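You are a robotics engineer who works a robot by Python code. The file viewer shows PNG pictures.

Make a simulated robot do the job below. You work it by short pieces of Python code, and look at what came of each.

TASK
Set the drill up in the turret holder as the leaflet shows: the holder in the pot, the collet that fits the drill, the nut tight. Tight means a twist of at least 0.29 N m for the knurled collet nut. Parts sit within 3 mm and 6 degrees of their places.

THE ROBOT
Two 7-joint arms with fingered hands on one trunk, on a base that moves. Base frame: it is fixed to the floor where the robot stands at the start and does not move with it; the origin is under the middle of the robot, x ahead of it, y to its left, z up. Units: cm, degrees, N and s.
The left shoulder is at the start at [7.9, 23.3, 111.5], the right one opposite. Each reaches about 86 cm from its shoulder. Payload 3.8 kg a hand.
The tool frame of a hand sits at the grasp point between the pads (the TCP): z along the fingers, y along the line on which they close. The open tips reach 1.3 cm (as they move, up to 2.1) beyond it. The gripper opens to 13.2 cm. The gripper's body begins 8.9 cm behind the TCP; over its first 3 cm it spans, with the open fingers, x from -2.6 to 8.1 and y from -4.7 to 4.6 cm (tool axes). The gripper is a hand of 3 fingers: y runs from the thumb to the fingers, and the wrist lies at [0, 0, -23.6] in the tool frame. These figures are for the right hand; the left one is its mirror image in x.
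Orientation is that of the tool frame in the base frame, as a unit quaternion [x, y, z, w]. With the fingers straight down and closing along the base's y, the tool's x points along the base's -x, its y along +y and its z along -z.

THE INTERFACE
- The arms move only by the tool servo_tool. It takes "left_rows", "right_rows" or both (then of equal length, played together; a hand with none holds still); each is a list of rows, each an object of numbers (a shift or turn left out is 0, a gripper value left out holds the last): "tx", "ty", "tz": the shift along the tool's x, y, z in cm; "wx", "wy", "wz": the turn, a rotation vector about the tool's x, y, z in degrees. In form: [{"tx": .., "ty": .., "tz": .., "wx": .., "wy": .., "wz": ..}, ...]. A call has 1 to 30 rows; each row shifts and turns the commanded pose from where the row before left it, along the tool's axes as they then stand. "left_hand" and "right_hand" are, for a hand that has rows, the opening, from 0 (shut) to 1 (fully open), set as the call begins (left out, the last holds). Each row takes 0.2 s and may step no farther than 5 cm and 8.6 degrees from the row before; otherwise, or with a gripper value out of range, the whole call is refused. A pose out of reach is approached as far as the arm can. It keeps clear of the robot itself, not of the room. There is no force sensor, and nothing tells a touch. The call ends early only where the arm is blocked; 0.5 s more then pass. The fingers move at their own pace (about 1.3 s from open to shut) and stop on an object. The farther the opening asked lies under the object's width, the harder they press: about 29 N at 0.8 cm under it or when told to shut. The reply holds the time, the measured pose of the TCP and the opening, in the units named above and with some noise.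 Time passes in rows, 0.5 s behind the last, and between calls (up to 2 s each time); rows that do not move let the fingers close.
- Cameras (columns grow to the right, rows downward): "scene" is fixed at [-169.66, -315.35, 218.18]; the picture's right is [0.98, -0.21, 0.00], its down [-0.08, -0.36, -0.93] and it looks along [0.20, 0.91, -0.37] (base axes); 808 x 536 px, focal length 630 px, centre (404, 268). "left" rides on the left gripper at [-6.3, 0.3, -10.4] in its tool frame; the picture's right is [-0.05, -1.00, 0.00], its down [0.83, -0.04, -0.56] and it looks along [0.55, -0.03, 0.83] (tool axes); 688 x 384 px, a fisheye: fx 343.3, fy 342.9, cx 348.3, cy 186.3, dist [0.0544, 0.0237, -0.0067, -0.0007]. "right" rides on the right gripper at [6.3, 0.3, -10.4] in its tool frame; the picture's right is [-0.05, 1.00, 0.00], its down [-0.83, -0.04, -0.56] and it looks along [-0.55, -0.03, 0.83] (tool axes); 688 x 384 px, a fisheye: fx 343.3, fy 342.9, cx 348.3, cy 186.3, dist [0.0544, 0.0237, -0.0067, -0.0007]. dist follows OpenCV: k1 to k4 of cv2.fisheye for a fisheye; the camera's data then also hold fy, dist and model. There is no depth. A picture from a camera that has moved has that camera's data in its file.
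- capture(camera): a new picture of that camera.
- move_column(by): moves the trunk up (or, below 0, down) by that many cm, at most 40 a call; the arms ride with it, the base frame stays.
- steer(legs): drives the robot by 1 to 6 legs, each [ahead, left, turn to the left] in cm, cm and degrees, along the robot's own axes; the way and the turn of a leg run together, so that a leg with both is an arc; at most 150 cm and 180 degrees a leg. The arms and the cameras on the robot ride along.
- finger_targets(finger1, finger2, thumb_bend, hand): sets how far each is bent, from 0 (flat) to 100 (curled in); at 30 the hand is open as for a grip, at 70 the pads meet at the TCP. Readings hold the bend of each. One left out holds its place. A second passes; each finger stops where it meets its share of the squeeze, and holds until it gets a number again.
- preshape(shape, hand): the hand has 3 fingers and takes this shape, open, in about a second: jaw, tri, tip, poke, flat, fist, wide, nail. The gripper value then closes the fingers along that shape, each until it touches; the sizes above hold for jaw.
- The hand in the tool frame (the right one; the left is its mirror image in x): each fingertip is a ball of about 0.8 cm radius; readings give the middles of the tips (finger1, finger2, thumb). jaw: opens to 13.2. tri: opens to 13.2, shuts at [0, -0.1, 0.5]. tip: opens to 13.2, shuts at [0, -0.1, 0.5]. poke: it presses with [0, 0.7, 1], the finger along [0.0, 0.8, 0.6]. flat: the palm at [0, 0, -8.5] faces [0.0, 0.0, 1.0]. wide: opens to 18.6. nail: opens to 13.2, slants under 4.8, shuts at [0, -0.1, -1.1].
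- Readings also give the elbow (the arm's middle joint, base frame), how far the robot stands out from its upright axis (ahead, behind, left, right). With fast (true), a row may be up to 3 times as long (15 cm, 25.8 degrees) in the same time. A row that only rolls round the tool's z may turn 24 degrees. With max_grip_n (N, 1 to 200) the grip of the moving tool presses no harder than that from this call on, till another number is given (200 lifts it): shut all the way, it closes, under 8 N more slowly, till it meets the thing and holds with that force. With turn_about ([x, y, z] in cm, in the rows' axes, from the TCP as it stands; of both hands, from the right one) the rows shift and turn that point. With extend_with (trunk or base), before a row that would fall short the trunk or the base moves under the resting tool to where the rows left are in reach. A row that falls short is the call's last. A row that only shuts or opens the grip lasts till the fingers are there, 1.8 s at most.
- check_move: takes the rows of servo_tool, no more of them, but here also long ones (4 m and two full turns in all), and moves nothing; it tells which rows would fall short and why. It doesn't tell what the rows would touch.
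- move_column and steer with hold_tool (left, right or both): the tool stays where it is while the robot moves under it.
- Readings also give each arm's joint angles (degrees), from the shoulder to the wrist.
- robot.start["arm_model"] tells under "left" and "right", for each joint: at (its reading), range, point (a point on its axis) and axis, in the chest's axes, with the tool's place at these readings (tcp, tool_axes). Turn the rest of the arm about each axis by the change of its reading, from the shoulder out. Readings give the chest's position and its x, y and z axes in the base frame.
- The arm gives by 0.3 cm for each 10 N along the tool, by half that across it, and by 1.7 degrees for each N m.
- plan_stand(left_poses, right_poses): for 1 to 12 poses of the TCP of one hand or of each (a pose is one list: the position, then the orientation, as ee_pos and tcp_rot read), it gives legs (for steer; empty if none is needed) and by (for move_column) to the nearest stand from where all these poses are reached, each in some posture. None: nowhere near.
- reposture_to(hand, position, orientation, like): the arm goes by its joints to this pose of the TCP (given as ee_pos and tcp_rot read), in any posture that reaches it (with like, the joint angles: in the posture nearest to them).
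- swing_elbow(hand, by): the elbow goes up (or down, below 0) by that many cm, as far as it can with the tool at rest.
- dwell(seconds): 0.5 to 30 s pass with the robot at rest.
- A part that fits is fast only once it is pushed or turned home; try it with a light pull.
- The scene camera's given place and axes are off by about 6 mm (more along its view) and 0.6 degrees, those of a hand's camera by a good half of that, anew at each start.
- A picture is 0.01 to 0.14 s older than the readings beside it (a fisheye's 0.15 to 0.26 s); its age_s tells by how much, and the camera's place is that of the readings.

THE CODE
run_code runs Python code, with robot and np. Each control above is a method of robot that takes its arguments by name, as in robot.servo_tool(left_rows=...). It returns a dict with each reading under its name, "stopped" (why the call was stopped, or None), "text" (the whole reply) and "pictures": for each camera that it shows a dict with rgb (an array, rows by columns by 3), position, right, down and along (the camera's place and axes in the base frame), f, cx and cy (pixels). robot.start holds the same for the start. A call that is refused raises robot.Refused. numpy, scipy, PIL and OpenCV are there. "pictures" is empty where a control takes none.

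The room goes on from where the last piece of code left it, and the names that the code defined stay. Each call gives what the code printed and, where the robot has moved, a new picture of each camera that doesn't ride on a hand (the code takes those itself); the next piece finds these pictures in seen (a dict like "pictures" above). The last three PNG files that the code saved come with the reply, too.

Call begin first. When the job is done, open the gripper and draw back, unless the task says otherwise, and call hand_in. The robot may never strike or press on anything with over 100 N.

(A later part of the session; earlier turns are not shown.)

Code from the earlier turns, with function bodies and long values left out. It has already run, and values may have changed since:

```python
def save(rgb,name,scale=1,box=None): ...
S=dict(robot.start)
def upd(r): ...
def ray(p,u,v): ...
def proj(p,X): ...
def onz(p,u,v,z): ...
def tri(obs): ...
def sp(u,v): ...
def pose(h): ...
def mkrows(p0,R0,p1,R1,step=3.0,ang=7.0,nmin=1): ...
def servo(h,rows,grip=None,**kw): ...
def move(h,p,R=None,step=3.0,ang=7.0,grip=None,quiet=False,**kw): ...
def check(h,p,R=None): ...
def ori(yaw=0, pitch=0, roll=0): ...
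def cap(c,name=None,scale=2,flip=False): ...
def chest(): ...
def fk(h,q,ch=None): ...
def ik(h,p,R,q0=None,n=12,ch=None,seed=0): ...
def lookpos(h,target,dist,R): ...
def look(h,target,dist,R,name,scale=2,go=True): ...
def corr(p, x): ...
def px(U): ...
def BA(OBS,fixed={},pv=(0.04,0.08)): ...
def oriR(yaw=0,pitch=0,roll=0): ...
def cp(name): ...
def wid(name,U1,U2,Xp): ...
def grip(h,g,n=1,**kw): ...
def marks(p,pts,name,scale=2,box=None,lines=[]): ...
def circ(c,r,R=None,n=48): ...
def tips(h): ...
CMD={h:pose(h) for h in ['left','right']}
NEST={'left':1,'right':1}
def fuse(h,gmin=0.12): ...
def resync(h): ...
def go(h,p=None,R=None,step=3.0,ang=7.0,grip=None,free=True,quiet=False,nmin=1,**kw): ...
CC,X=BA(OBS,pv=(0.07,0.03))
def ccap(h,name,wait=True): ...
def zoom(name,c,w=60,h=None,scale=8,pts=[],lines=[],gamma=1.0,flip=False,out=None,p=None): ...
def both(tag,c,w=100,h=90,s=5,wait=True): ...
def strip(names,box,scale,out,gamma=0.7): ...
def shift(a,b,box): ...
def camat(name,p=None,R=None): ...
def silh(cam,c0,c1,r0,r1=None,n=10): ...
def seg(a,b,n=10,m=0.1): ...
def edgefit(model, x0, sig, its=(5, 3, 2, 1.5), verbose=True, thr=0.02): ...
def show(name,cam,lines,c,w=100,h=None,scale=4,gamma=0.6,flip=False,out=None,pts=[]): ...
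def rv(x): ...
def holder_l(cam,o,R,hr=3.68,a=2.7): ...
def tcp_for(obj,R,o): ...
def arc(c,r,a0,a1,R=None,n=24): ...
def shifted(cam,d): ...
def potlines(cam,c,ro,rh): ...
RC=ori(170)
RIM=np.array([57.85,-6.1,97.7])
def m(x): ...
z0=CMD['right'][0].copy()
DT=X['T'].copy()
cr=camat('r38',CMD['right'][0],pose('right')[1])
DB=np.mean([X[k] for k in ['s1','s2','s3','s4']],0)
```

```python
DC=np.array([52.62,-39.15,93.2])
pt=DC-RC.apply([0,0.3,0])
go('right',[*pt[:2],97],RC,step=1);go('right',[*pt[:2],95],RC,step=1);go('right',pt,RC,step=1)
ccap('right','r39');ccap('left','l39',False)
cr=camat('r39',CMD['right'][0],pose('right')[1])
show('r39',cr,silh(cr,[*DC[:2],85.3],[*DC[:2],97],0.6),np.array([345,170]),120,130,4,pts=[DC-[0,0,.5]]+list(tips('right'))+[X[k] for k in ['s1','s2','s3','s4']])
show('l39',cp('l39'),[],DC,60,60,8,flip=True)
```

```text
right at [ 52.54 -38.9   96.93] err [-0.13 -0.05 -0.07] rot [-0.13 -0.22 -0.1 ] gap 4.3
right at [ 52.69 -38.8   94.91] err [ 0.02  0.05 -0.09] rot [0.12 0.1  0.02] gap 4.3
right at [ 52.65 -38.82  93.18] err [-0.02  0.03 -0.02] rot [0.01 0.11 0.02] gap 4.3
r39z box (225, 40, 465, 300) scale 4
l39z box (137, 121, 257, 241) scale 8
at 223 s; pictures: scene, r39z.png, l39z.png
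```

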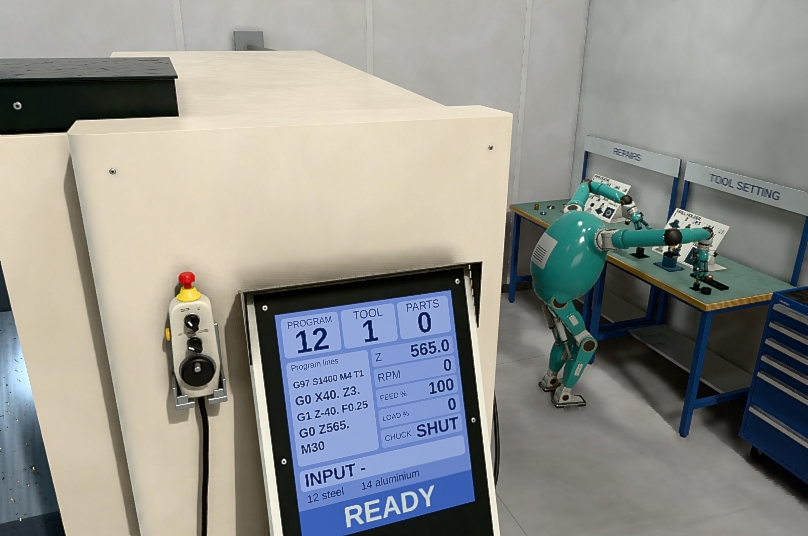

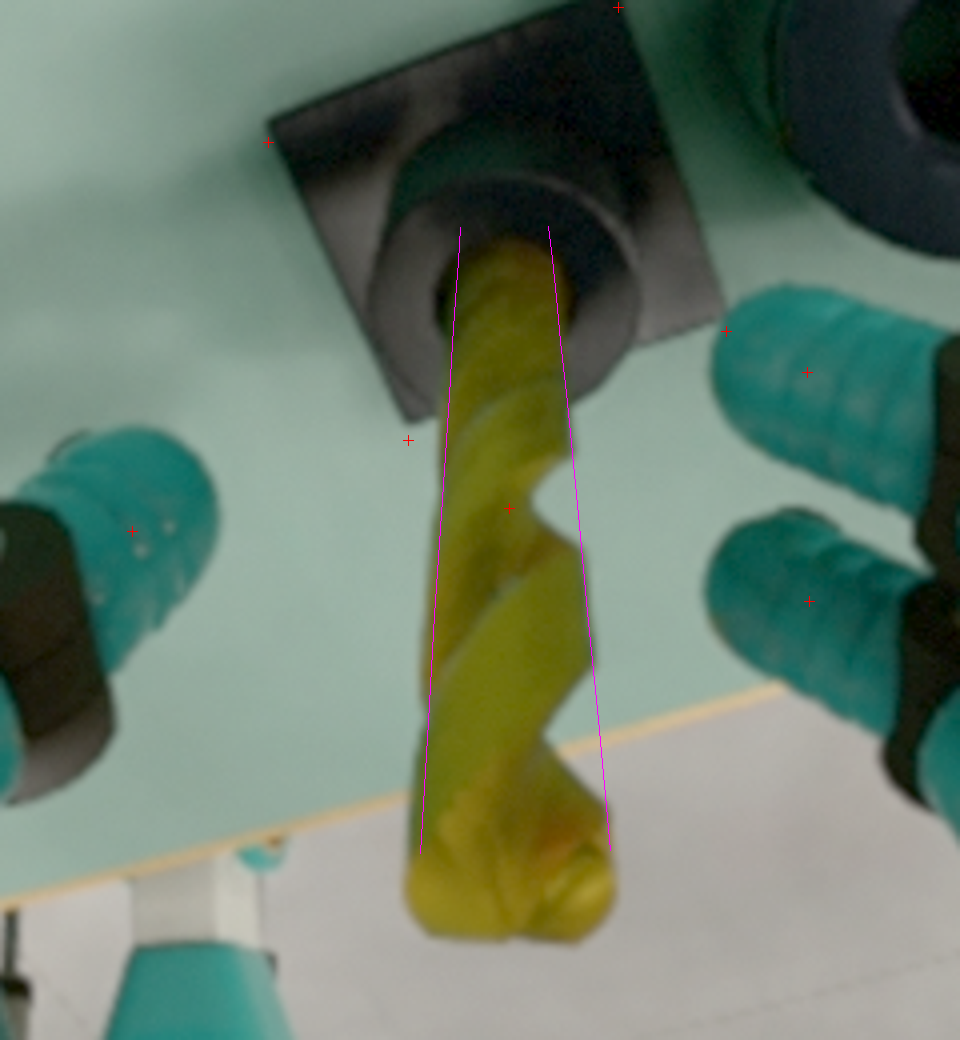

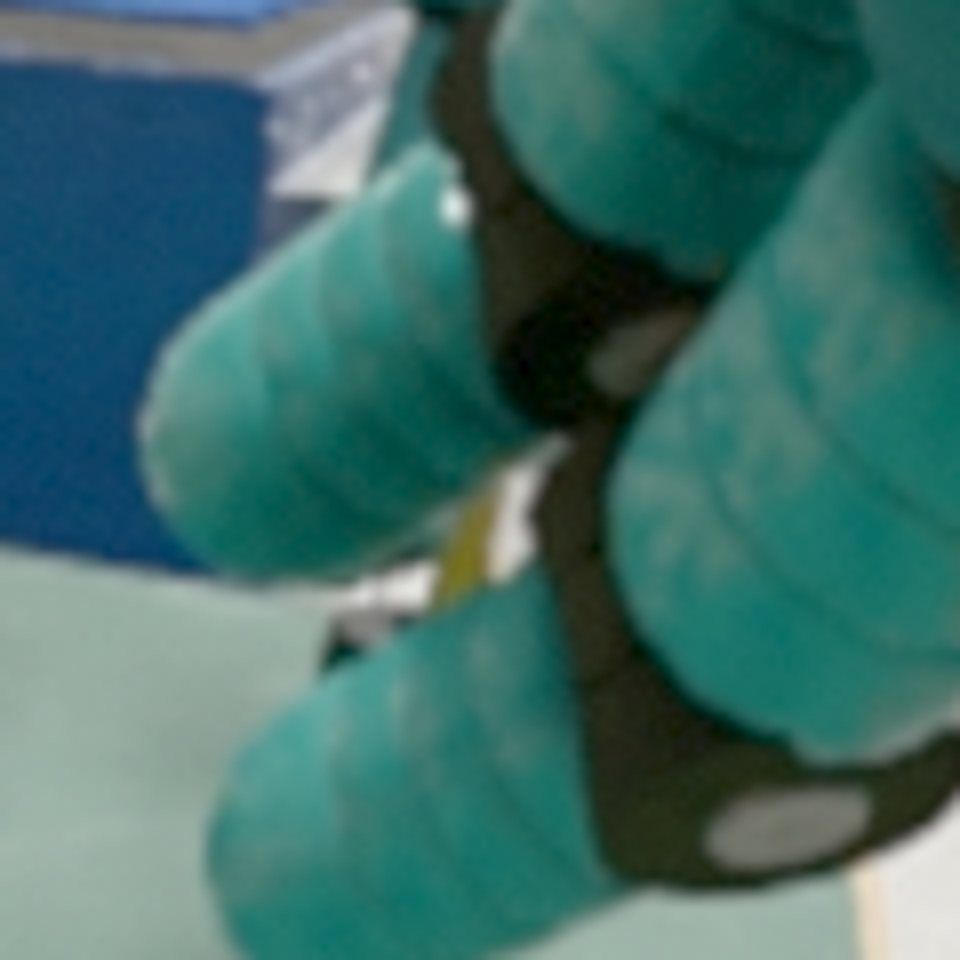

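```python
crt=camat('r39')
def zp(U,box,scale): return (np.array(U)/scale-0.5+np.array(box[:2]))
b=(225,40)
for z in (-4.5,-4.3,-4.1): print('tip',onz(crt,*zp((513,908),b,4),z))
for z in (7.7,7.9,8.1):
    c=[onz(crt,*zp(u,b,4),z) for u in [(268,123),(730,313),(410,425)]];print('plate',(c[0]+c[1])/2,np.linalg.norm(c[0]-c[1])/2**.5)
for z in (4.5,4.9): print('tube',onz(crt,*zp((505,303),b,4),z))
print(tri([(cp('r39'),*zp((505,303),b,4)),(cp('r38'),*zp((434,263),(235,10),4)),(cp('r6'),*px((697,147))),(cp('r4'),*px((662,276))),(cp('r5'),*px((856,210)))]))
print(tri([(cp('r39'),*zp((513,908),b,4)),(cp('r38'),*zp((420,527),(235,10),4)),(cp('r6'),*px((698,292))),(cp('r3'),*px((579,391))),(cp('r5'),*px((912,353)))]))
```

```text
tip [ 0.29  0.29 -4.5 ]
tip [ 0.07  0.29 -4.3 ]
tip [-0.14  0.28 -4.1 ]
plate [0.27 0.34 7.7 ] 4.8039882532855565
plate [0.2  0.34 7.9 ] 4.858376910840435
plate [0.14 0.34 8.1 ] 4.912765568395314
tube [0.34 0.3  4.5 ]
tube [0.17 0.3  4.9 ]
(array([ 52.48, -39.13,  88.15]), array([0.14, 0.05, 0.06, 0.07, 0.09]))
(array([ 52.54, -39.16,  97.59]), array([0.12, 0.16, 0.04, 0.06, 0.21]))
at 223 s; pictures: none, as the robot has not moved
```

```python
go('right',CMD['right'][0]+RC.apply([0.13,0,0]))
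grip('right',0.17)
ccap('right','r40a')
grip('right',0.0,n=6,max_grip_n=10)
ccap('right','r40')
go('right',CMD['right'][0]+[0,0,1.0],step=0.2,free=False)
ccap('right','r41');print(S['right_fingertips'],shift('r40','r41',(335,190,370,270)))
strip(['r40a','r40','r41'],(270,60,420,300),3,'rs')
```

```text
right at [ 52.84 -38.79  93.19] err [ 0.04  0.08 -0.01] rot [0.01 0.1  0.01] gap 4.3
right 0.17 gap 2.14 tips [[1.18, 1.8, 0.5], [-1.21, 1.89, 0.54], [0.0, -1.78, 0.44]] bend [64.0, 64.0, 64.0] pos [52.84, -38.78, 93.18]
right 0.0 gap 0.16 tips [[1.12, 1.07, 0.49], [-1.12, 0.61, 0.59], [0.01, -0.76, 0.39]] bend [68.0, 71.0, 70.0] pos [52.84, -38.79, 93.17]
right at [ 52.56 -38.93  94.18] err [-0.24 -0.07 -0.02] rot [0.12 0.08 0.01] gap 0.09
[[1.12, 1.07, 0.49], [-1.24, 0.33, 0.39], [0.04, -0.7, 0.3]] (array([4.15, 3.01]), np.float32(0.985535), np.float32(0.9494517))
at 229 s; pictures: scene, rs.png
```

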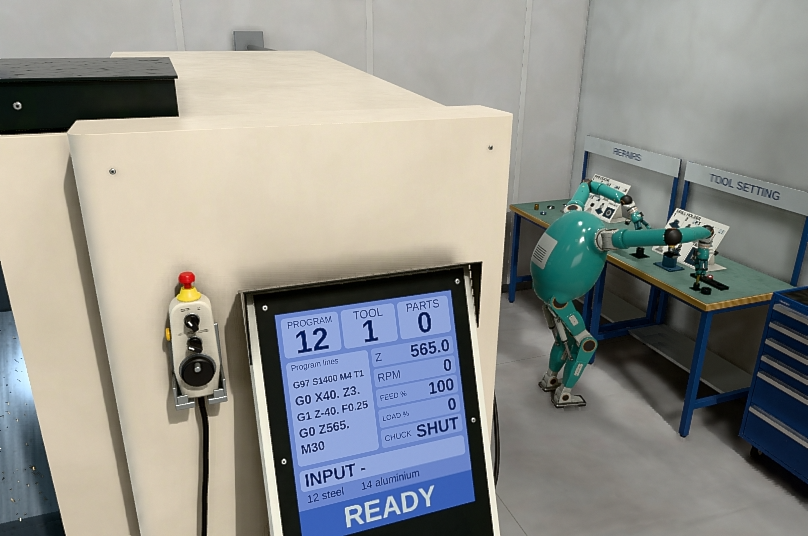

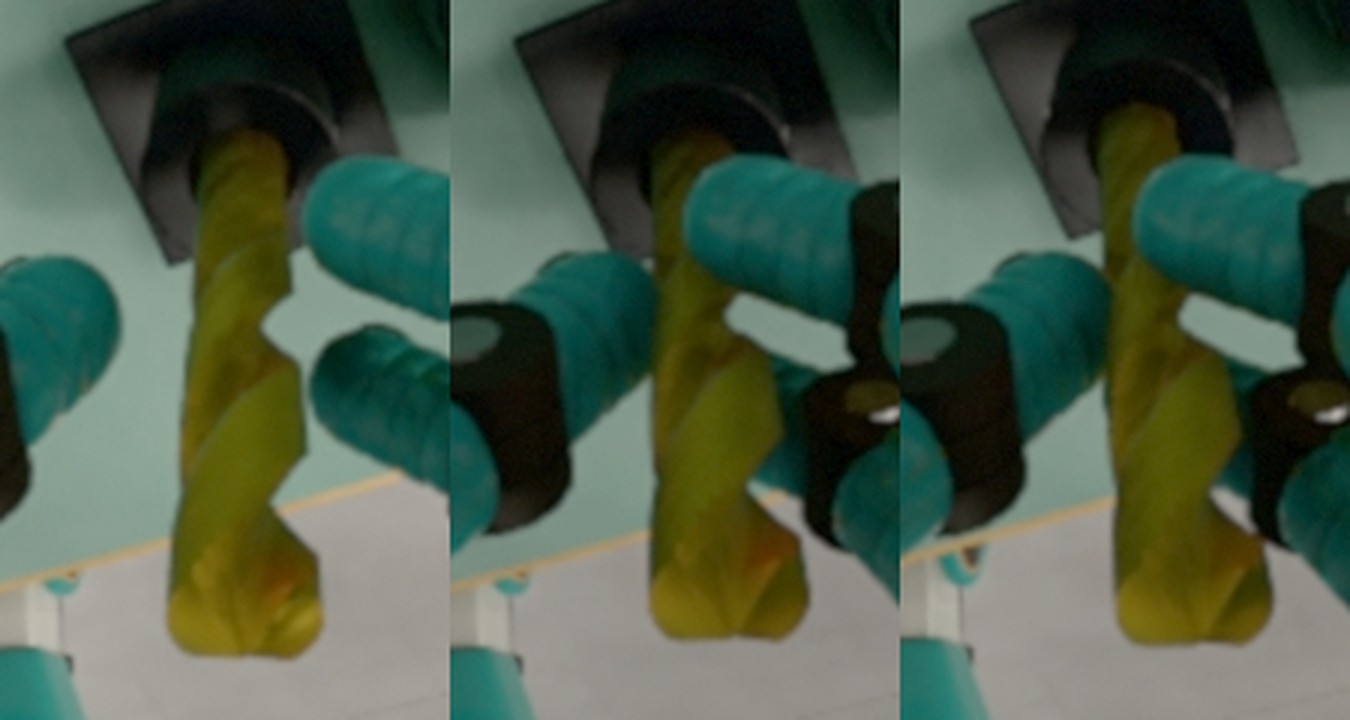

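```python
go('right',CMD['right'][0]-[0,0,1.0],step=0.2,free=False)
grip('right',0.33)
ccap('right','r42')
ims=[]
for sh in ['tri','tip','nail']:
    upd(robot.preshape(shape=sh,hand='left'));print(sh,S['left_fingertips'])
    grip('left',0.25);grip('left',0.09);ccap('left','l42'+sh)
grip('left',0.6)
upd(robot.preshape(shape='jaw',hand='left'))
strip(['l42tri','l42tip','l42nail'],(220,70,470,300),1.8,'ls')
strip(['r40a','r42'],(270,60,420,300),3,'rs')
```

```text
right at [ 52.75 -38.99  93.18] err [-0.05 -0.13 -0.02] rot [0.01 0.09 0.01] gap 0.06
right 0.33 gap 4.29 tips [[1.22, 3.02, 0.53], [-1.25, 3.08, 0.49], [-0.02, -3.14, 0.38]] bend [56.0, 57.0, 57.0] pos [52.74, -38.99, 93.21]
tri [[-1.22, 7.38, 0.6], [1.23, 7.24, 0.64], [-0.03, -7.45, 0.37]]
left 0.25 gap 3.29 tips [[-1.19, 2.4, 0.47], [1.16, 2.42, 0.5], [-0.07, -2.61, 0.45]] bend [60.0, 60.0, 60.0] pos [48.78, 6.09, 102.22]
left 0.09 gap 1.05 tips [[-1.28, 1.38, 0.55], [1.15, 1.27, 0.48], [-0.05, -1.4, 0.38]] bend [67.0, 67.0, 67.0] pos [48.78, 6.09, 102.22]
tip [[-1.17, 7.3, 0.56], [1.22, 7.29, 0.68], [0.03, -7.37, 0.51]]
left 0.25 gap 3.33 tips [[-1.15, 2.4, 0.47], [1.16, 2.39, 0.45], [0.01, -2.6, 0.37]] bend [60.0, 60.0, 60.0] pos [48.78, 6.09, 102.22]
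left 0.09 gap 1.29 tips [[-1.16, 1.21, 0.51], [1.22, 1.3, 0.58], [-0.02, -1.36, 0.27]] bend [68.0, 67.0, 66.0] pos [48.78, 6.09, 102.22]
nail [[-1.15, 7.21, 0.63], [1.18, 7.21, 0.55], [0.02, -7.37, 0.47]]
left 0.25 gap 3.32 tips [[-1.2, 2.34, -1.06], [1.25, 2.41, -1.06], [0.07, -2.59, -1.21]] bend [65.0, 65.0, 48.0] pos [48.78, 6.09, 102.22]
left 0.09 gap 0.96 tips [[-1.17, 1.1, -1.16], [1.18, 1.15, -1.19], [-0.03, -1.3, -1.33]] bend [73.0, 73.0, 90.0] pos [48.78, 6.09, 102.22]
left 0.6 gap 7.82 tips [[-1.14, 4.83, 0.47], [1.16, 4.69, 0.44], [0.0, -4.97, 0.4]] bend [46.0, 46.0, 46.0] pos [48.78, 6.09, 102.22]
at 250 s; pictures: scene, ls.png, rs.png
```

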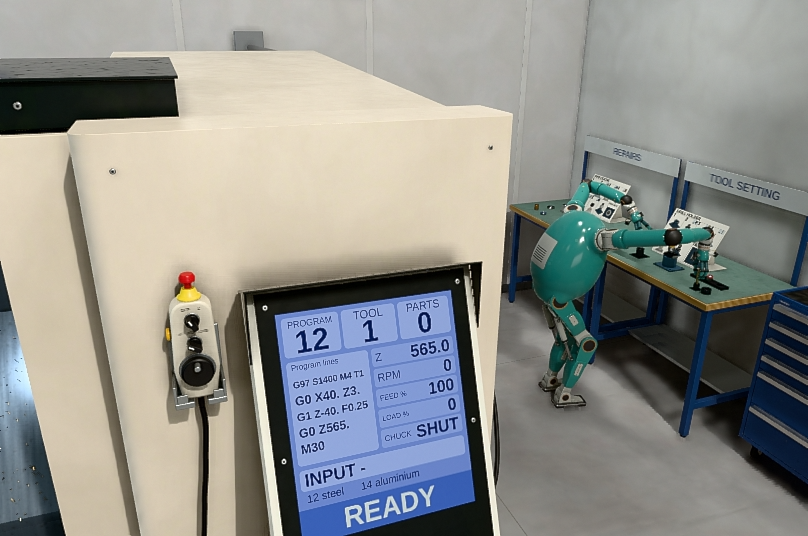

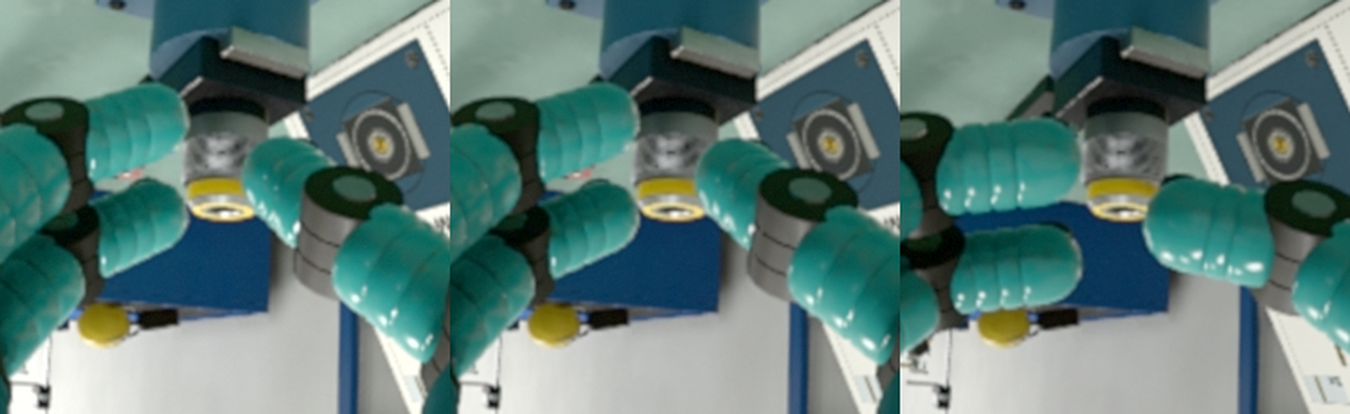

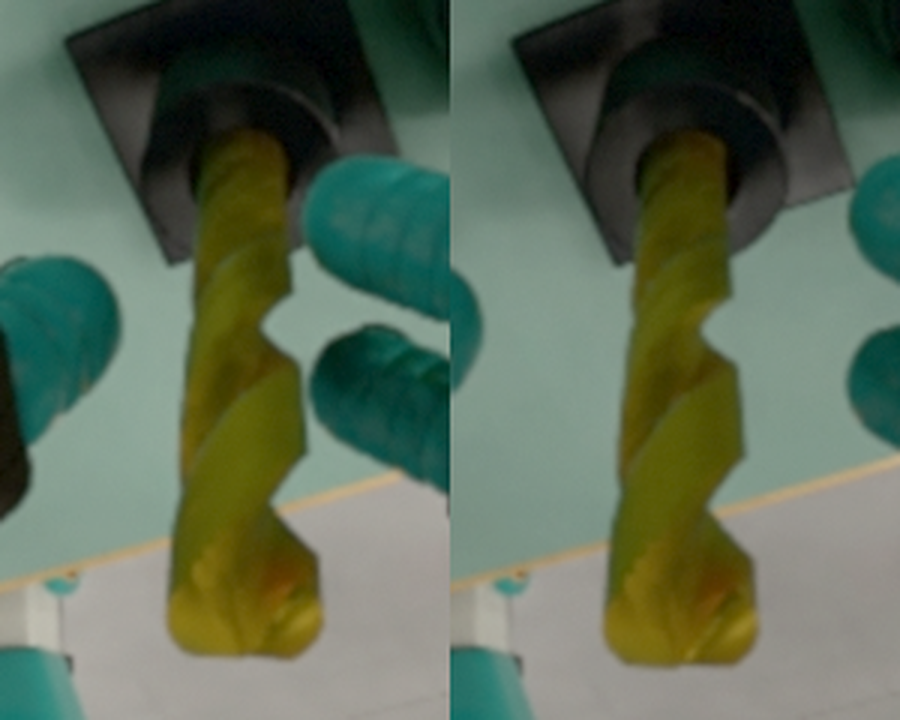

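```python
for nm,p,hs in [('pick',[52.55,-39.15,93],[20,35,50,65]),('place',[57.85,-6.1,107],[45,60,75,90]),('placed',[57.85,-6.1,102],[60,75])]:
    for hd in hs:
        o=ik('right',np.array(p),oriR(hd,88),[110,100,-80,110,-120,60,0],n=3)
        print(nm,hd,[(round(k[0]),k[1].round(0).tolist(),k[2].round(0).tolist()) for k in o])
print(S['right_joint angles'])
```

```text
pick 20 [(27, [-6.0, 101.0, -10.0, 117.0, 97.0, 39.0, 78.0], [9.0, -56.0, 113.0]), (27, [-3.0, 103.0, -14.0, 117.0, -82.0, -41.0, -102.0], [10.0, -56.0, 114.0]), (26, [14.0, 29.0, 34.0, 118.0, -98.0, 43.0, -130.0], [4.0, -41.0, 81.0])]
pick 35 [(39, [16.0, 104.0, -33.0, 105.0, 65.0, 45.0, 110.0], [12.0, -56.0, 114.0]), (38, [28.0, 106.0, -47.0, 106.0, -113.0, -47.0, -71.0], [12.0, -55.0, 115.0]), (26, [20.0, 32.0, 38.0, 105.0, -80.0, 60.0, -146.0], [8.0, -42.0, 82.0])]
pick 50 [(41, [52.0, 101.0, -69.0, 91.0, 42.0, 58.0, 131.0], [15.0, -55.0, 113.0]), (28, [61.0, 102.0, -79.0, 91.0, -136.0, -59.0, -51.0], [15.0, -55.0, 114.0]), (17, [28.0, 38.0, 38.0, 90.0, -70.0, 77.0, -155.0], [12.0, -44.0, 84.0])]
pick 65 [(29, [68.0, 93.0, -82.0, 73.0, 28.0, 76.0, 143.0], [19.0, -54.0, 111.0]), (17, [79.0, 93.0, -98.0, 73.0, -147.0, -78.0, -40.0], [20.0, -54.0, 112.0]), (8, [35.0, 46.0, 30.0, 72.0, -60.0, 91.0, -164.0], [17.0, -47.0, 88.0])]
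place 45 [(20, [53.0, 35.0, -6.0, 124.0, -132.0, 50.0, -84.0], [26.0, -38.0, 87.0]), (18, [119.0, 80.0, -103.0, 126.0, 144.0, 31.0, 44.0], [28.0, -47.0, 119.0])]
place 60 [(31, [58.0, 53.0, -15.0, 113.0, -92.0, 33.0, -108.0], [27.0, -45.0, 94.0]), (29, [98.0, 81.0, -79.0, 115.0, 71.0, 11.0, 110.0], [27.0, -49.0, 114.0]), (29, [101.0, 82.0, -82.0, 115.0, -106.0, -12.0, -72.0], [27.0, -49.0, 115.0])]
place 75 [(41, [61.0, 39.0, -3.0, 99.0, -76.0, 59.0, -131.0], [29.0, -39.0, 91.0]), (27, [120.0, 77.0, -107.0, 100.0, -137.0, -37.0, -38.0], [30.0, -46.0, 119.0]), (27, [116.0, 77.0, -103.0, 100.0, 40.0, 36.0, 145.0], [30.0, -46.0, 118.0])]
place 90 [(27, [69.0, 36.0, -3.0, 81.0, -64.0, 76.0, -145.0], [32.0, -36.0, 93.0]), (19, [122.0, 67.0, -114.0, 83.0, -145.0, -60.0, -27.0], [33.0, -42.0, 119.0]), (16, [118.0, 69.0, -107.0, 83.0, 30.0, 58.0, 156.0], [33.0, -43.0, 118.0])]
placed 60 [(32, [51.0, 46.0, -13.0, 112.0, -92.0, 35.0, -117.0], [25.0, -43.0, 90.0]), (31, [89.0, 78.0, -75.0, 113.0, 71.0, 13.0, 105.0], [28.0, -49.0, 110.0]), (31, [93.0, 78.0, -80.0, 113.0, -105.0, -15.0, -79.0], [28.0, -49.0, 112.0])]
placed 75 [(34, [56.0, 34.0, -2.0, 97.0, -77.0, 61.0, -138.0], [27.0, -37.0, 88.0]), (33, [108.0, 75.0, -100.0, 99.0, 41.0, 37.0, 139.0], [31.0, -46.0, 115.0]), (30, [113.0, 74.0, -107.0, 99.0, -134.0, -39.0, -45.0], [31.0, -45.0, 116.0])]
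[118.9, 87.5, -95.6, 90.8, -73.8, 82.9, -53.7]
at 250 s; pictures: none, as the robot has not moved
```

```python
go('right',[*CMD['right'][0][:2],106],step=2)
def checkpath(h,poses):
    p0,R0=CMD[h];rows=[]
    for p,R in poses:
        rows+=mkrows(p0,R0,p,R,12,25);p0,R0=np.array(p,float),R
    print(len(rows),robot.check_move(**{h+'_rows':rows})['text'])
RS=oriR(40,90)
checkpath('right',[([52.55,-39.15,106],RS),([52.55,-39.15,93],RS),([52.55,-39.15,108],RS),([57.85,-6.1,108],oriR(60,90)),([57.85,-6.1,101],oriR(60,90))])
```

```text
right at [ 52.88 -38.98 106.02] err [ 0.08 -0.12  0.02] rot [0.12 0.08 0.01] gap 4.28
13 right hand would fall short: row 5, 6, 7, 8, 9, 10, 11, 12, 13 (row 5: joint 1, 3, 7 at its end (1 is at the shoulder); short by 0.1 cm and 3.0 degrees; another posture of the arm reaches the last pose; with extend_with the robot looks for a place from which the rows are in reach)
right fingertips at the last pose, as now bent (base frame): [[60.7, -7.2, 102.2], [60.7, -7.2, 99.8], [55.4, -4.2, 101.0]]
at 252 s; pictures: scene
```

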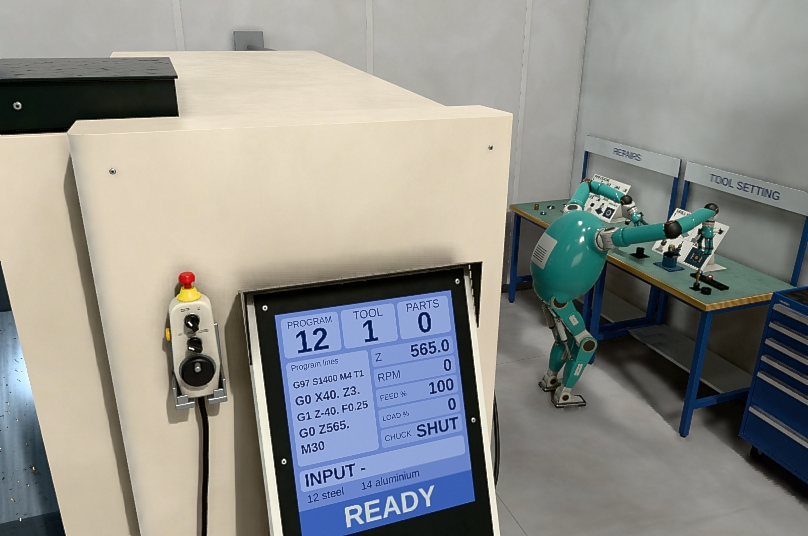

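```python
go('right',[50,-36,111],RC)
RS=oriR(35,90);tp=np.array([52,-36,110.])
sol=ik('right',tp,RS,[40,45,15,115,-90,45,-125],n=4);print(sol)
cand=[s for s in sol if s[1][5]>0 and s[2][2]<105 and s[1][4]<0][0]
r=upd(robot.reposture_to(hand='right',position=list(tp),orientation=list(RS.as_quat()),like=[float(x) for x in cand[1]]))
print(r['stopped'],S['right_ee_pos'],S['right_joint angles'],S['right_elbow'])
CMD['right']=(tp,RS);NEST['right']=1;fuse('right')
checkpath('right',[([52.55,-39.15,106],RS),([52.55,-39.15,93],RS),([52.55,-39.15,108],RS),([57.85,-6.1,108],oriR(60,90)),([57.85,-6.1,101],oriR(60,90))])
```

```text
right at [ 50.17 -36.09 110.92] err [ 0.17 -0.09 -0.08] rot [-0.   -0.    0.02] gap 4.28
[(np.float64(25.416095965345065), array([  17.95,   56.29,   37.61,  118.58,  -78.71,   44.77, -116.04]), array([  8.78, -51.62,  92.09])), (np.float64(21.328714527901127), array([ 66.  , 125.67, -67.56, 120.61,  70.04,  37.07, 121.6 ]), array([  6.69, -52.84, 124.51]))]
None [52.05, -35.96, 109.92] [-39.9, 93.6, 53.8, 115.5, -141.1, -19.2, -34.9] [3.83, -56.13, 115.38]
9 every row is in reach
right fingertips at the last pose, as now bent (base frame): [[60.6, -7.2, 102.2], [60.6, -7.2, 99.8], [55.3, -4.2, 101.0]]
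at 259 s; pictures: scene
```

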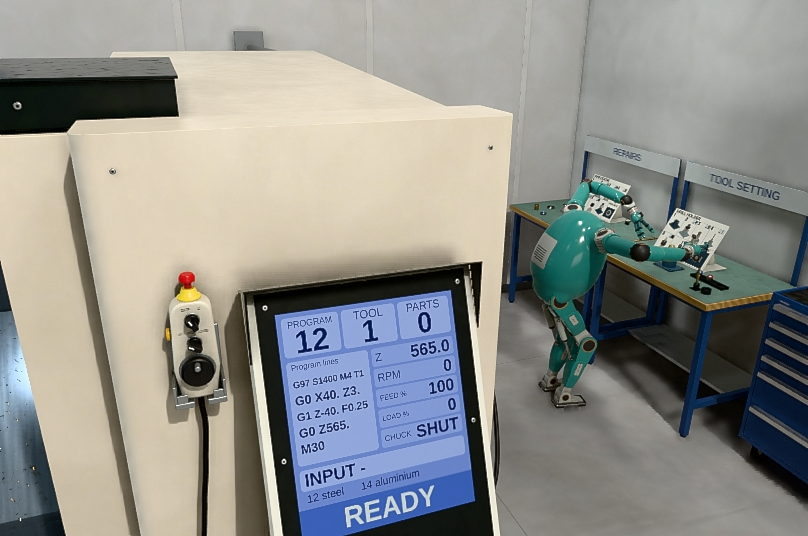

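```python
DC=np.array([52.58,-39.14,93.6]);hd=RS.apply([0,0,1])
go('right',DC-hd*4+[0,0,9],RS)
go('right',DC-hd*4+[0,0,4],RS,step=1.5)
go('right',DC-hd*4,RS,step=1.5)
go('right',DC-hd*2.5,RS,step=1.5)
print(S['right_joint angles'],S['right_elbow'])
ccap('right','r43')
cr=camat('r43',CMD['right'][0],pose('right')[1])
marks(cr,[DC]+list(tips('right'))+[X[k] for k in ['s1','s2','s3','s4','N']],'r43',lines=silh(cr,[*DC[:2],85.3],[*DC[:2],97.2],0.6))
```

```text
right at [ 49.07 -41.4  102.49] err [-0.23  0.03 -0.11] rot [ 0.   -0.    0.23] gap 4.28
right at [ 49.36 -41.41  97.54] err [ 0.06  0.02 -0.06] rot [0.08 0.02 0.31] gap 4.28
right at [ 49.64 -41.45  93.57] err [ 0.34 -0.02 -0.03] rot [ 0.   -0.    0.23] gap 4.28
right at [ 50.67 -40.55  93.57] err [ 0.14  0.02 -0.03] rot [ 0.18 -0.03 -0.1 ] gap 4.28
[-11.2, 91.6, 1.9, 103.8, -132.7, -38.5, -59.0] [6.28, -56.78, 109.78]
at 264 s; pictures: scene, r43.png
```

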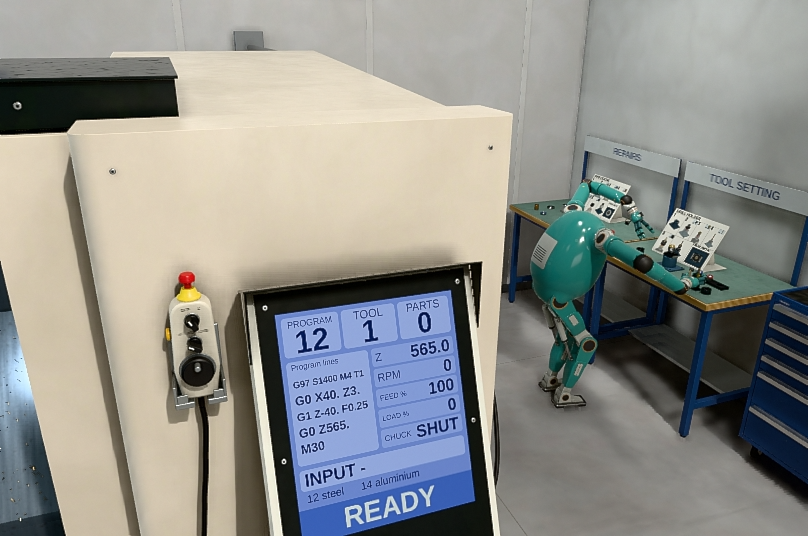

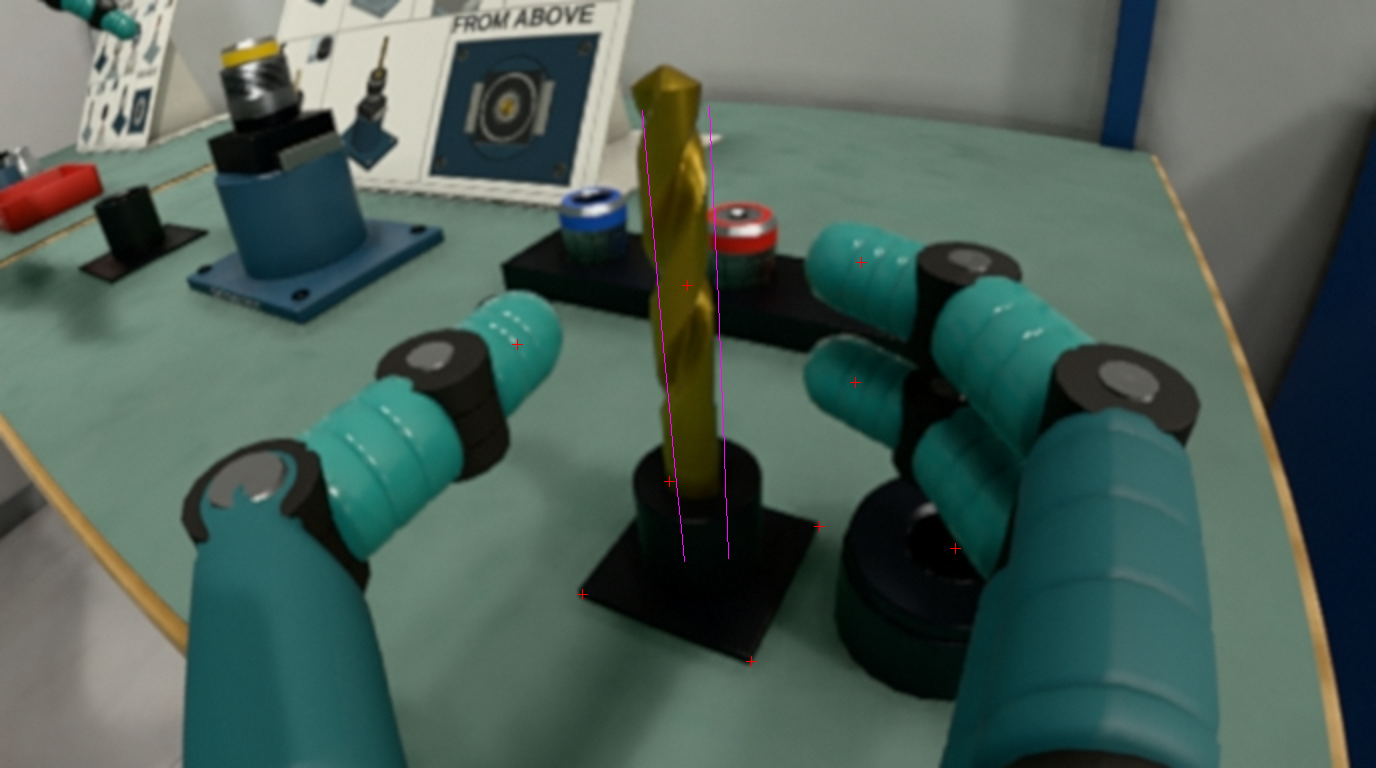

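```python
DC=np.array([52.46,-39.03,93.6])
go('right',DC-RS.apply([0,-0.03,0.42]),RS,step=0.6)
grip('right',0.18)
ccap('right','r44a')
grip('right',0.0,n=6,max_grip_n=14)
ccap('right','r44')
go('right',CMD['right'][0]+[0,0,1.0],step=0.2,free=False)
ccap('right','r45');print(S['right_fingertips'],shift('r44','r45',(320,25,350,100)))
strip(['r44a','r44','r45'],(260,10,430,330),2.6,'rs')
```

```text
right at [ 52.2  -39.42  93.74] err [ 0.07 -0.12  0.14] rot [ 0.18 -0.03 -0.1 ] gap 4.28
right 0.18 gap 1.98 tips [[1.08, 1.62, 0.36], [-1.23, 1.66, 0.39], [0.03, -1.32, 0.22]] bend [66.0, 66.0, 65.0] pos [52.19, -39.44, 93.75]
right 0.0 gap 0.96 tips [[1.24, 1.35, 0.47], [-1.13, 1.33, 0.54], [0.01, -1.21, 0.34]] bend [67.0, 67.0, 68.0] pos [52.19, -39.43, 93.76]
right at [ 52.29 -39.29  94.64] err [0.15 0.02 0.02] rot [-0.   -0.07 -0.09] gap 0.96
[[1.24, 1.35, 0.47], [-1.13, 1.33, 0.54], [0.01, -1.21, 0.34]] (array([-0.79,  0.37]), np.float32(1.0143546), np.float32(0.98053616))
at 271 s; pictures: scene, rs.png
```

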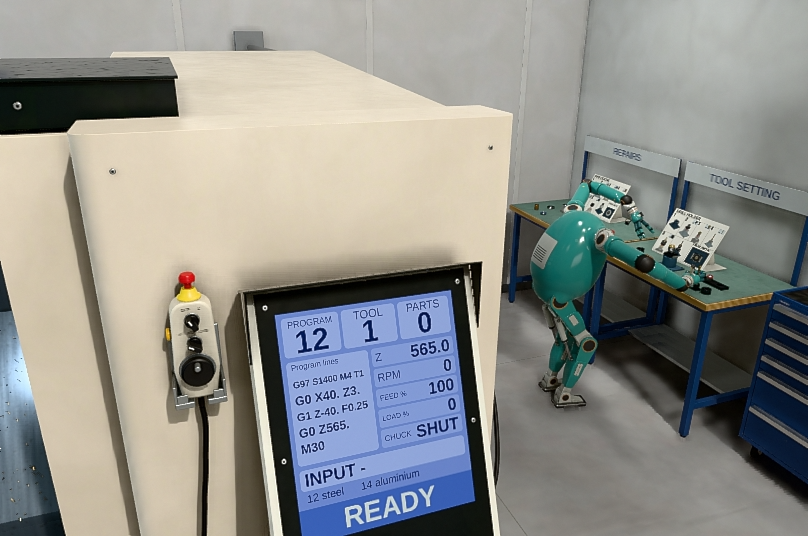

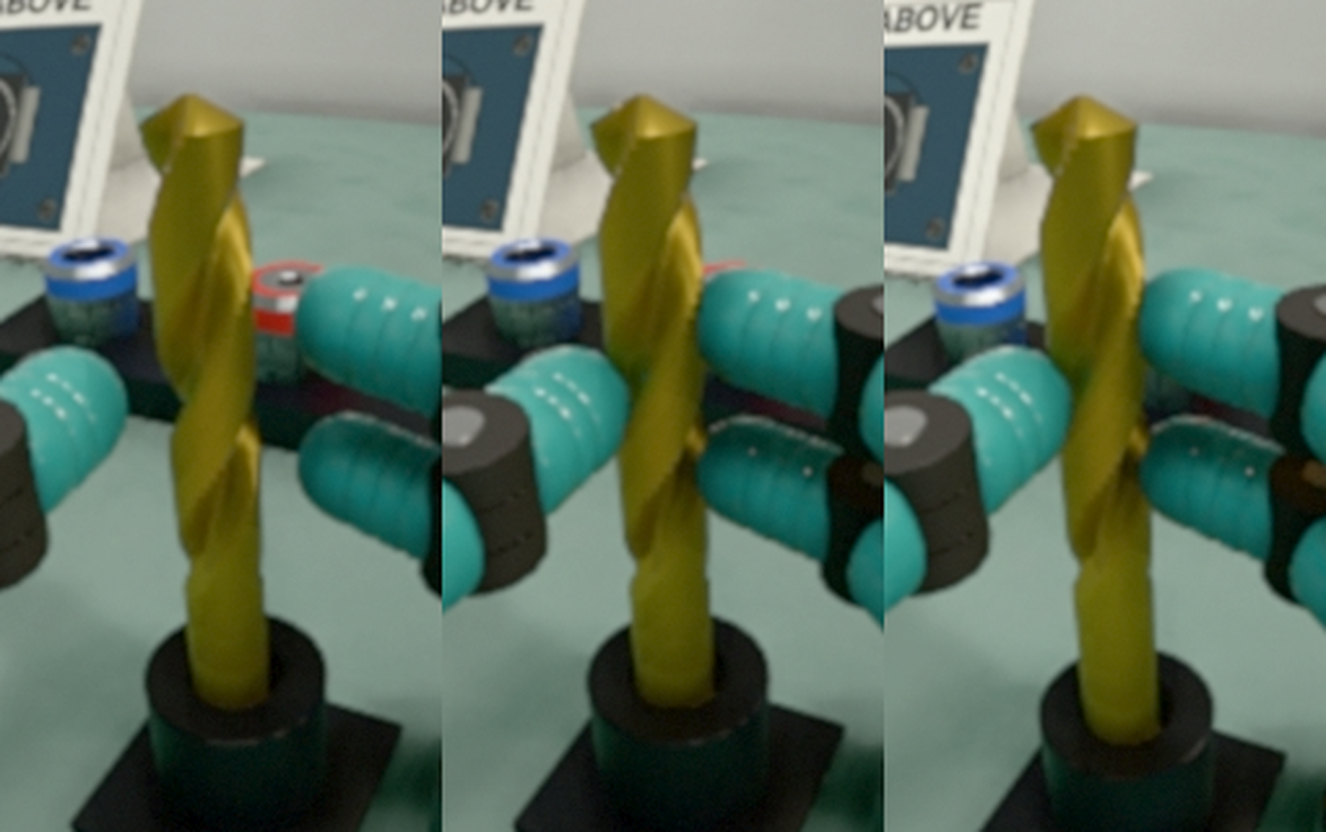

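```python
go('right',CMD['right'][0]+[0,0,3.2],step=0.3)
ccap('right','r46');print(shift('r45','r46',(320,25,350,100)))
go('right',[*CMD['right'][0][:2],104],step=1.0)
RS2=oriR(50,90)
CT=np.array([57.85,-6.08,99.0])
pt=CT+[0,0,10.5]-RS2.apply([0,0.05,0.45])
checkpath('right',[([54,-28,110],oriR(40,90)),(pt,RS2),(pt-[0,0,7],RS2)])
go('right',[54,-28,110],oriR(40,90),step=1.5,ang=3)
print(S['right_joint angles'],S['right_elbow'])
```

```text
right at [ 52.07 -39.4   97.77] err [-0.07 -0.09 -0.05] rot [ 0.05  0.03 -0.19] gap 0.96
(array([-0.81,  0.7 ]), np.float32(1.0344397), np.float32(0.99017286))
right at [ 52.12 -39.33 103.99] err [-0.01 -0.01 -0.01] rot [ 0.05  0.02 -0.17] gap 0.96
5 every row is in reach
right fingertips at the last pose, as now bent (base frame): [[58.8, -6.9, 103.7], [58.8, -6.9, 101.3], [56.8, -5.4, 102.5]]
right at [ 53.91 -28.34 109.91] err [-0.09 -0.34 -0.09] rot [-0.08 -0.03 -0.08] gap 0.96
[-20.0, 101.1, 37.1, 119.0, -123.8, -14.8, -50.5] [9.05, -56.01, 115.6]
at 278 s; pictures: scene
```

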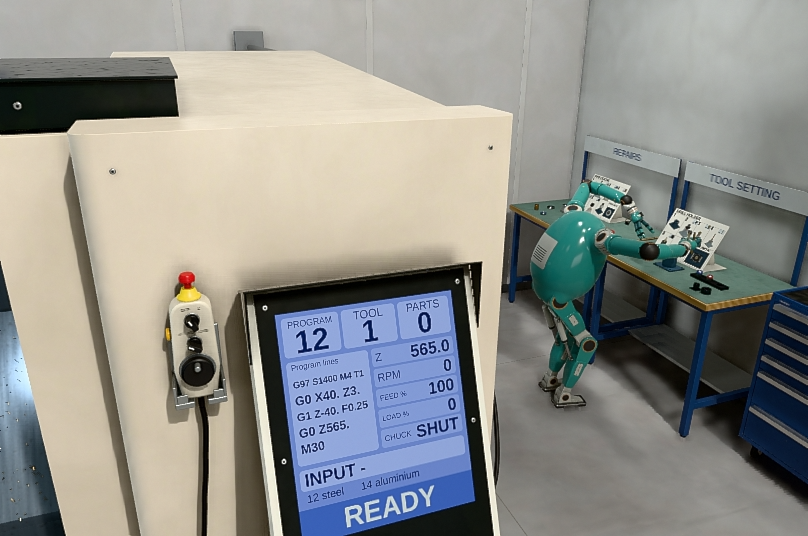

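```python
RS2=oriR(70,90)
pt=CT+[0,0,10.8]-RS2.apply([0,0.05,0.45])
checkpath('right',[([55,-22,110],RS2),(pt,RS2),(pt-[0,0,7],RS2)])
go('right',[55,-22,110],RS2,step=1.5,ang=3)
go('right',pt,RS2,step=1.5)
print(S['right_joint angles'],S['right_elbow'])
go('right',pt-[0,0,0.6],RS2)
ccap('right','r47');ccap('left','l47',False)
cr=camat('r47',CMD['right'][0],pose('right')[1]);cl=camat('l47',CMD['left'][0],pose('left')[1])
marks(cr,[CT],'r47',lines=[circ(CT,1.38)])
show('l47',cl,[circ(CT,1.38)],CT+[0,0,5],110,130,4,flip=True)
```

```text
5 every row is in reach
right fingertips at the last pose, as now bent (base frame): [[59.0, -6.4, 104.1], [59.0, -6.4, 101.7], [56.6, -5.7, 102.9]]
right at [ 54.86 -21.9  110.04] err [-0.14  0.1   0.04] rot [-0.29 -0.01 -0.22] gap 0.89
right at [ 57.61  -6.33 109.57] err [-0.04  0.16 -0.23] rot [-0.25 -0.07 -0.39] gap 0.87
[-44.3, 144.7, 53.0, 96.6, -115.2, -41.8, -47.8] [27.51, -42.89, 123.25]
right at [ 57.63  -6.48 109.08] err [-0.02  0.01 -0.12] rot [-0.18 -0.03  0.12] gap 0.87
l47z box (231, 118, 451, 378) scale 4
at 284 s; pictures: scene, r47.png, l47z.png
```

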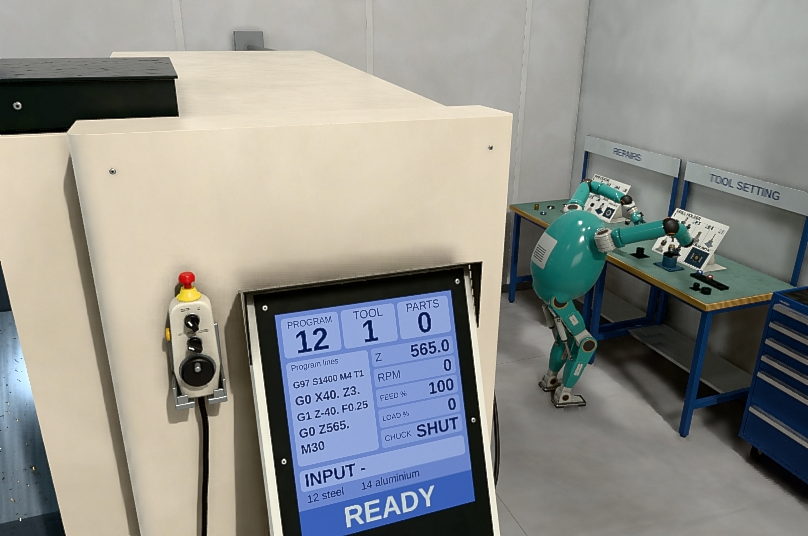

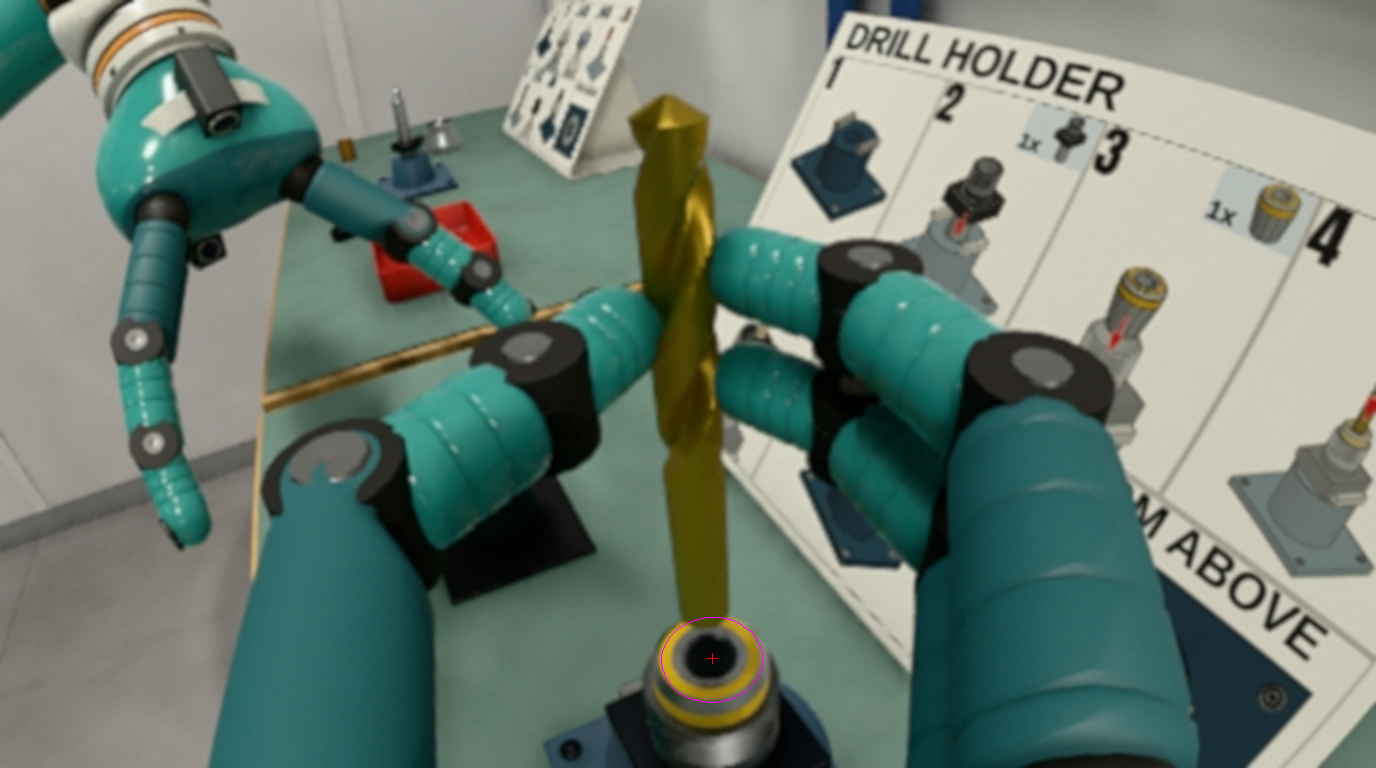

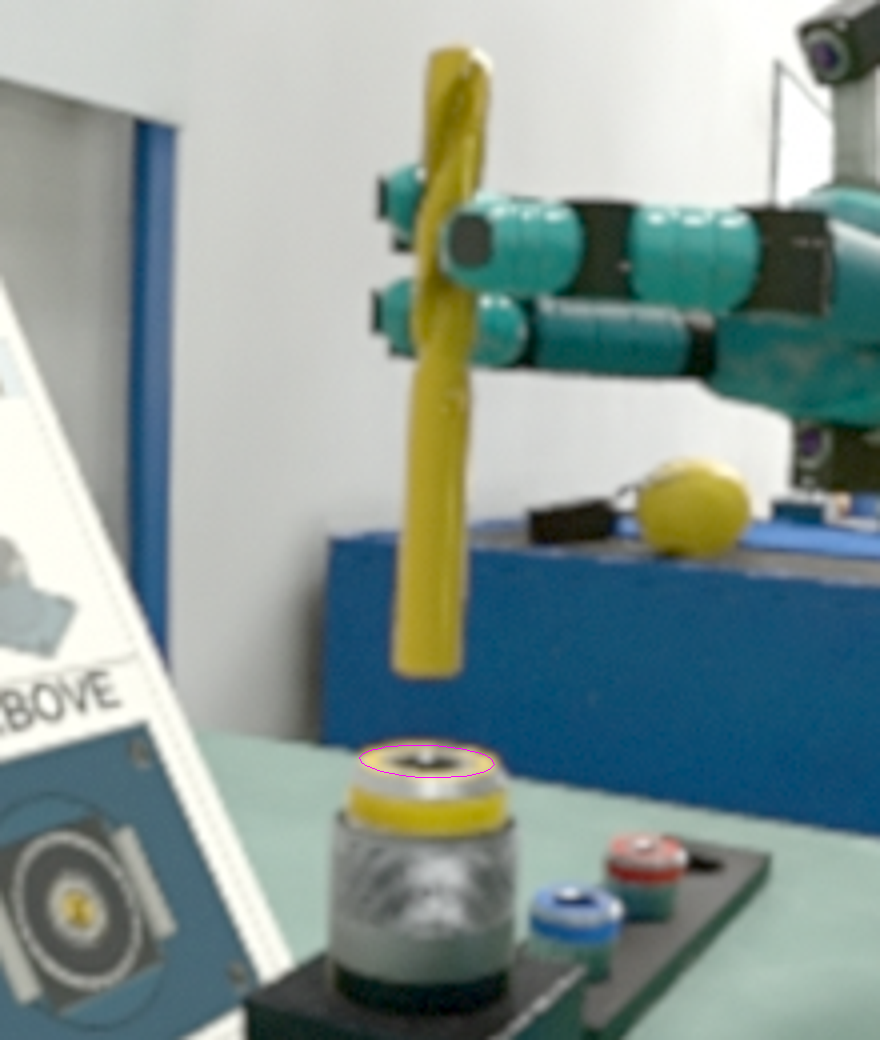

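```python
def fitdrill(tag,zb,x0=None,showit=True,zlo=None):
    cr=camat('r'+tag,CMD['right'][0],pose('right')[1]);cl=camat('l'+tag,CMD['left'][0],pose('left')[1])
    zt=CMD['right'][0][2]
    zl=zlo or zb+0.3
    def m(x):
        c2=shifted(cl,x[5:8]);c3=shifted(cr,x[8:11])
        ax=lambda z: np.array([x[0]+np.radians(x[2])*(z-zb),x[1]+np.radians(x[3])*(z-zb),z])
        out=[]
        for c in (c2,c3):
            out+=[(c,L) for L in silh(c,ax(zl),ax(zb+4.6),x[4],n=14)]
        out+=[(c2,L) for L in silh(c2,ax(zb+10.6),ax(zb+11.6),x[4],n=4)]
        out+=[(c3,L) for L in silh(c3,ax(zb+10.3),ax(zb+10.8),x[4],n=3)]
        out+=[(c3,arc(CT,1.07,100,400)),(c3,arc(CT,1.38,100,400))]
        out+=[(c2,L) for L in silh(c2,CT-[0,0,0.55],CT-[0,0,1.05],1.67,n=5)+silh(c2,CT-[0,0,1.6],CT-[0,0,4],1.93,n=8)]
        out+=[(c2,arc(CT-[0,0,.47],1.67,80,170)),(c2,arc(CT-[0,0,1.12],1.67,80,170))]
        return out
    x=edgefit(m,x0 if x0 is not None else [CT[0],CT[1],0,0,0.65,0,0,0,0,0,0],[.4,.4,5,5,.1,.12,.12,.12,.12,.12,.12],its=(3,2,1.5,1.5))
    print('bottom offset',x[:2]-CT[:2],'tilt',x[2:4],'r',x[4])
    if showit:
        M=m(x)
        show('r'+tag,shifted(cr,x[8:11]),[L for c,L in M if c['rgb'] is cr['rgb']],np.array([350,205]),60,170,3.2)
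        show('l'+tag,shifted(cl,x[5:8]),[L for c,L in M if c['rgb'] is cl['rgb']],CT+[0,0,4.5],60,130,4.2,flip=True)
    return x
xd=fitdrill('47',100.75)
```

```text
fit [57.86 -5.92 -0.44 -0.89  0.63  0.01  0.02 -0.05  0.02 -0.17  0.13] sd [0.01 0.02 0.06 0.16 0.   0.05 0.07 0.03 0.01 0.04 0.06] rms px 0.3 n 192
bottom offset [0.01 0.16] tilt [-0.44 -0.89] r 0.6317147361693087
r47z box (290, 35, 410, 375) scale 3.2
l47z box (281, 112, 401, 372) scale 4.2
at 284 s; pictures: r47z.png, l47z.png
```

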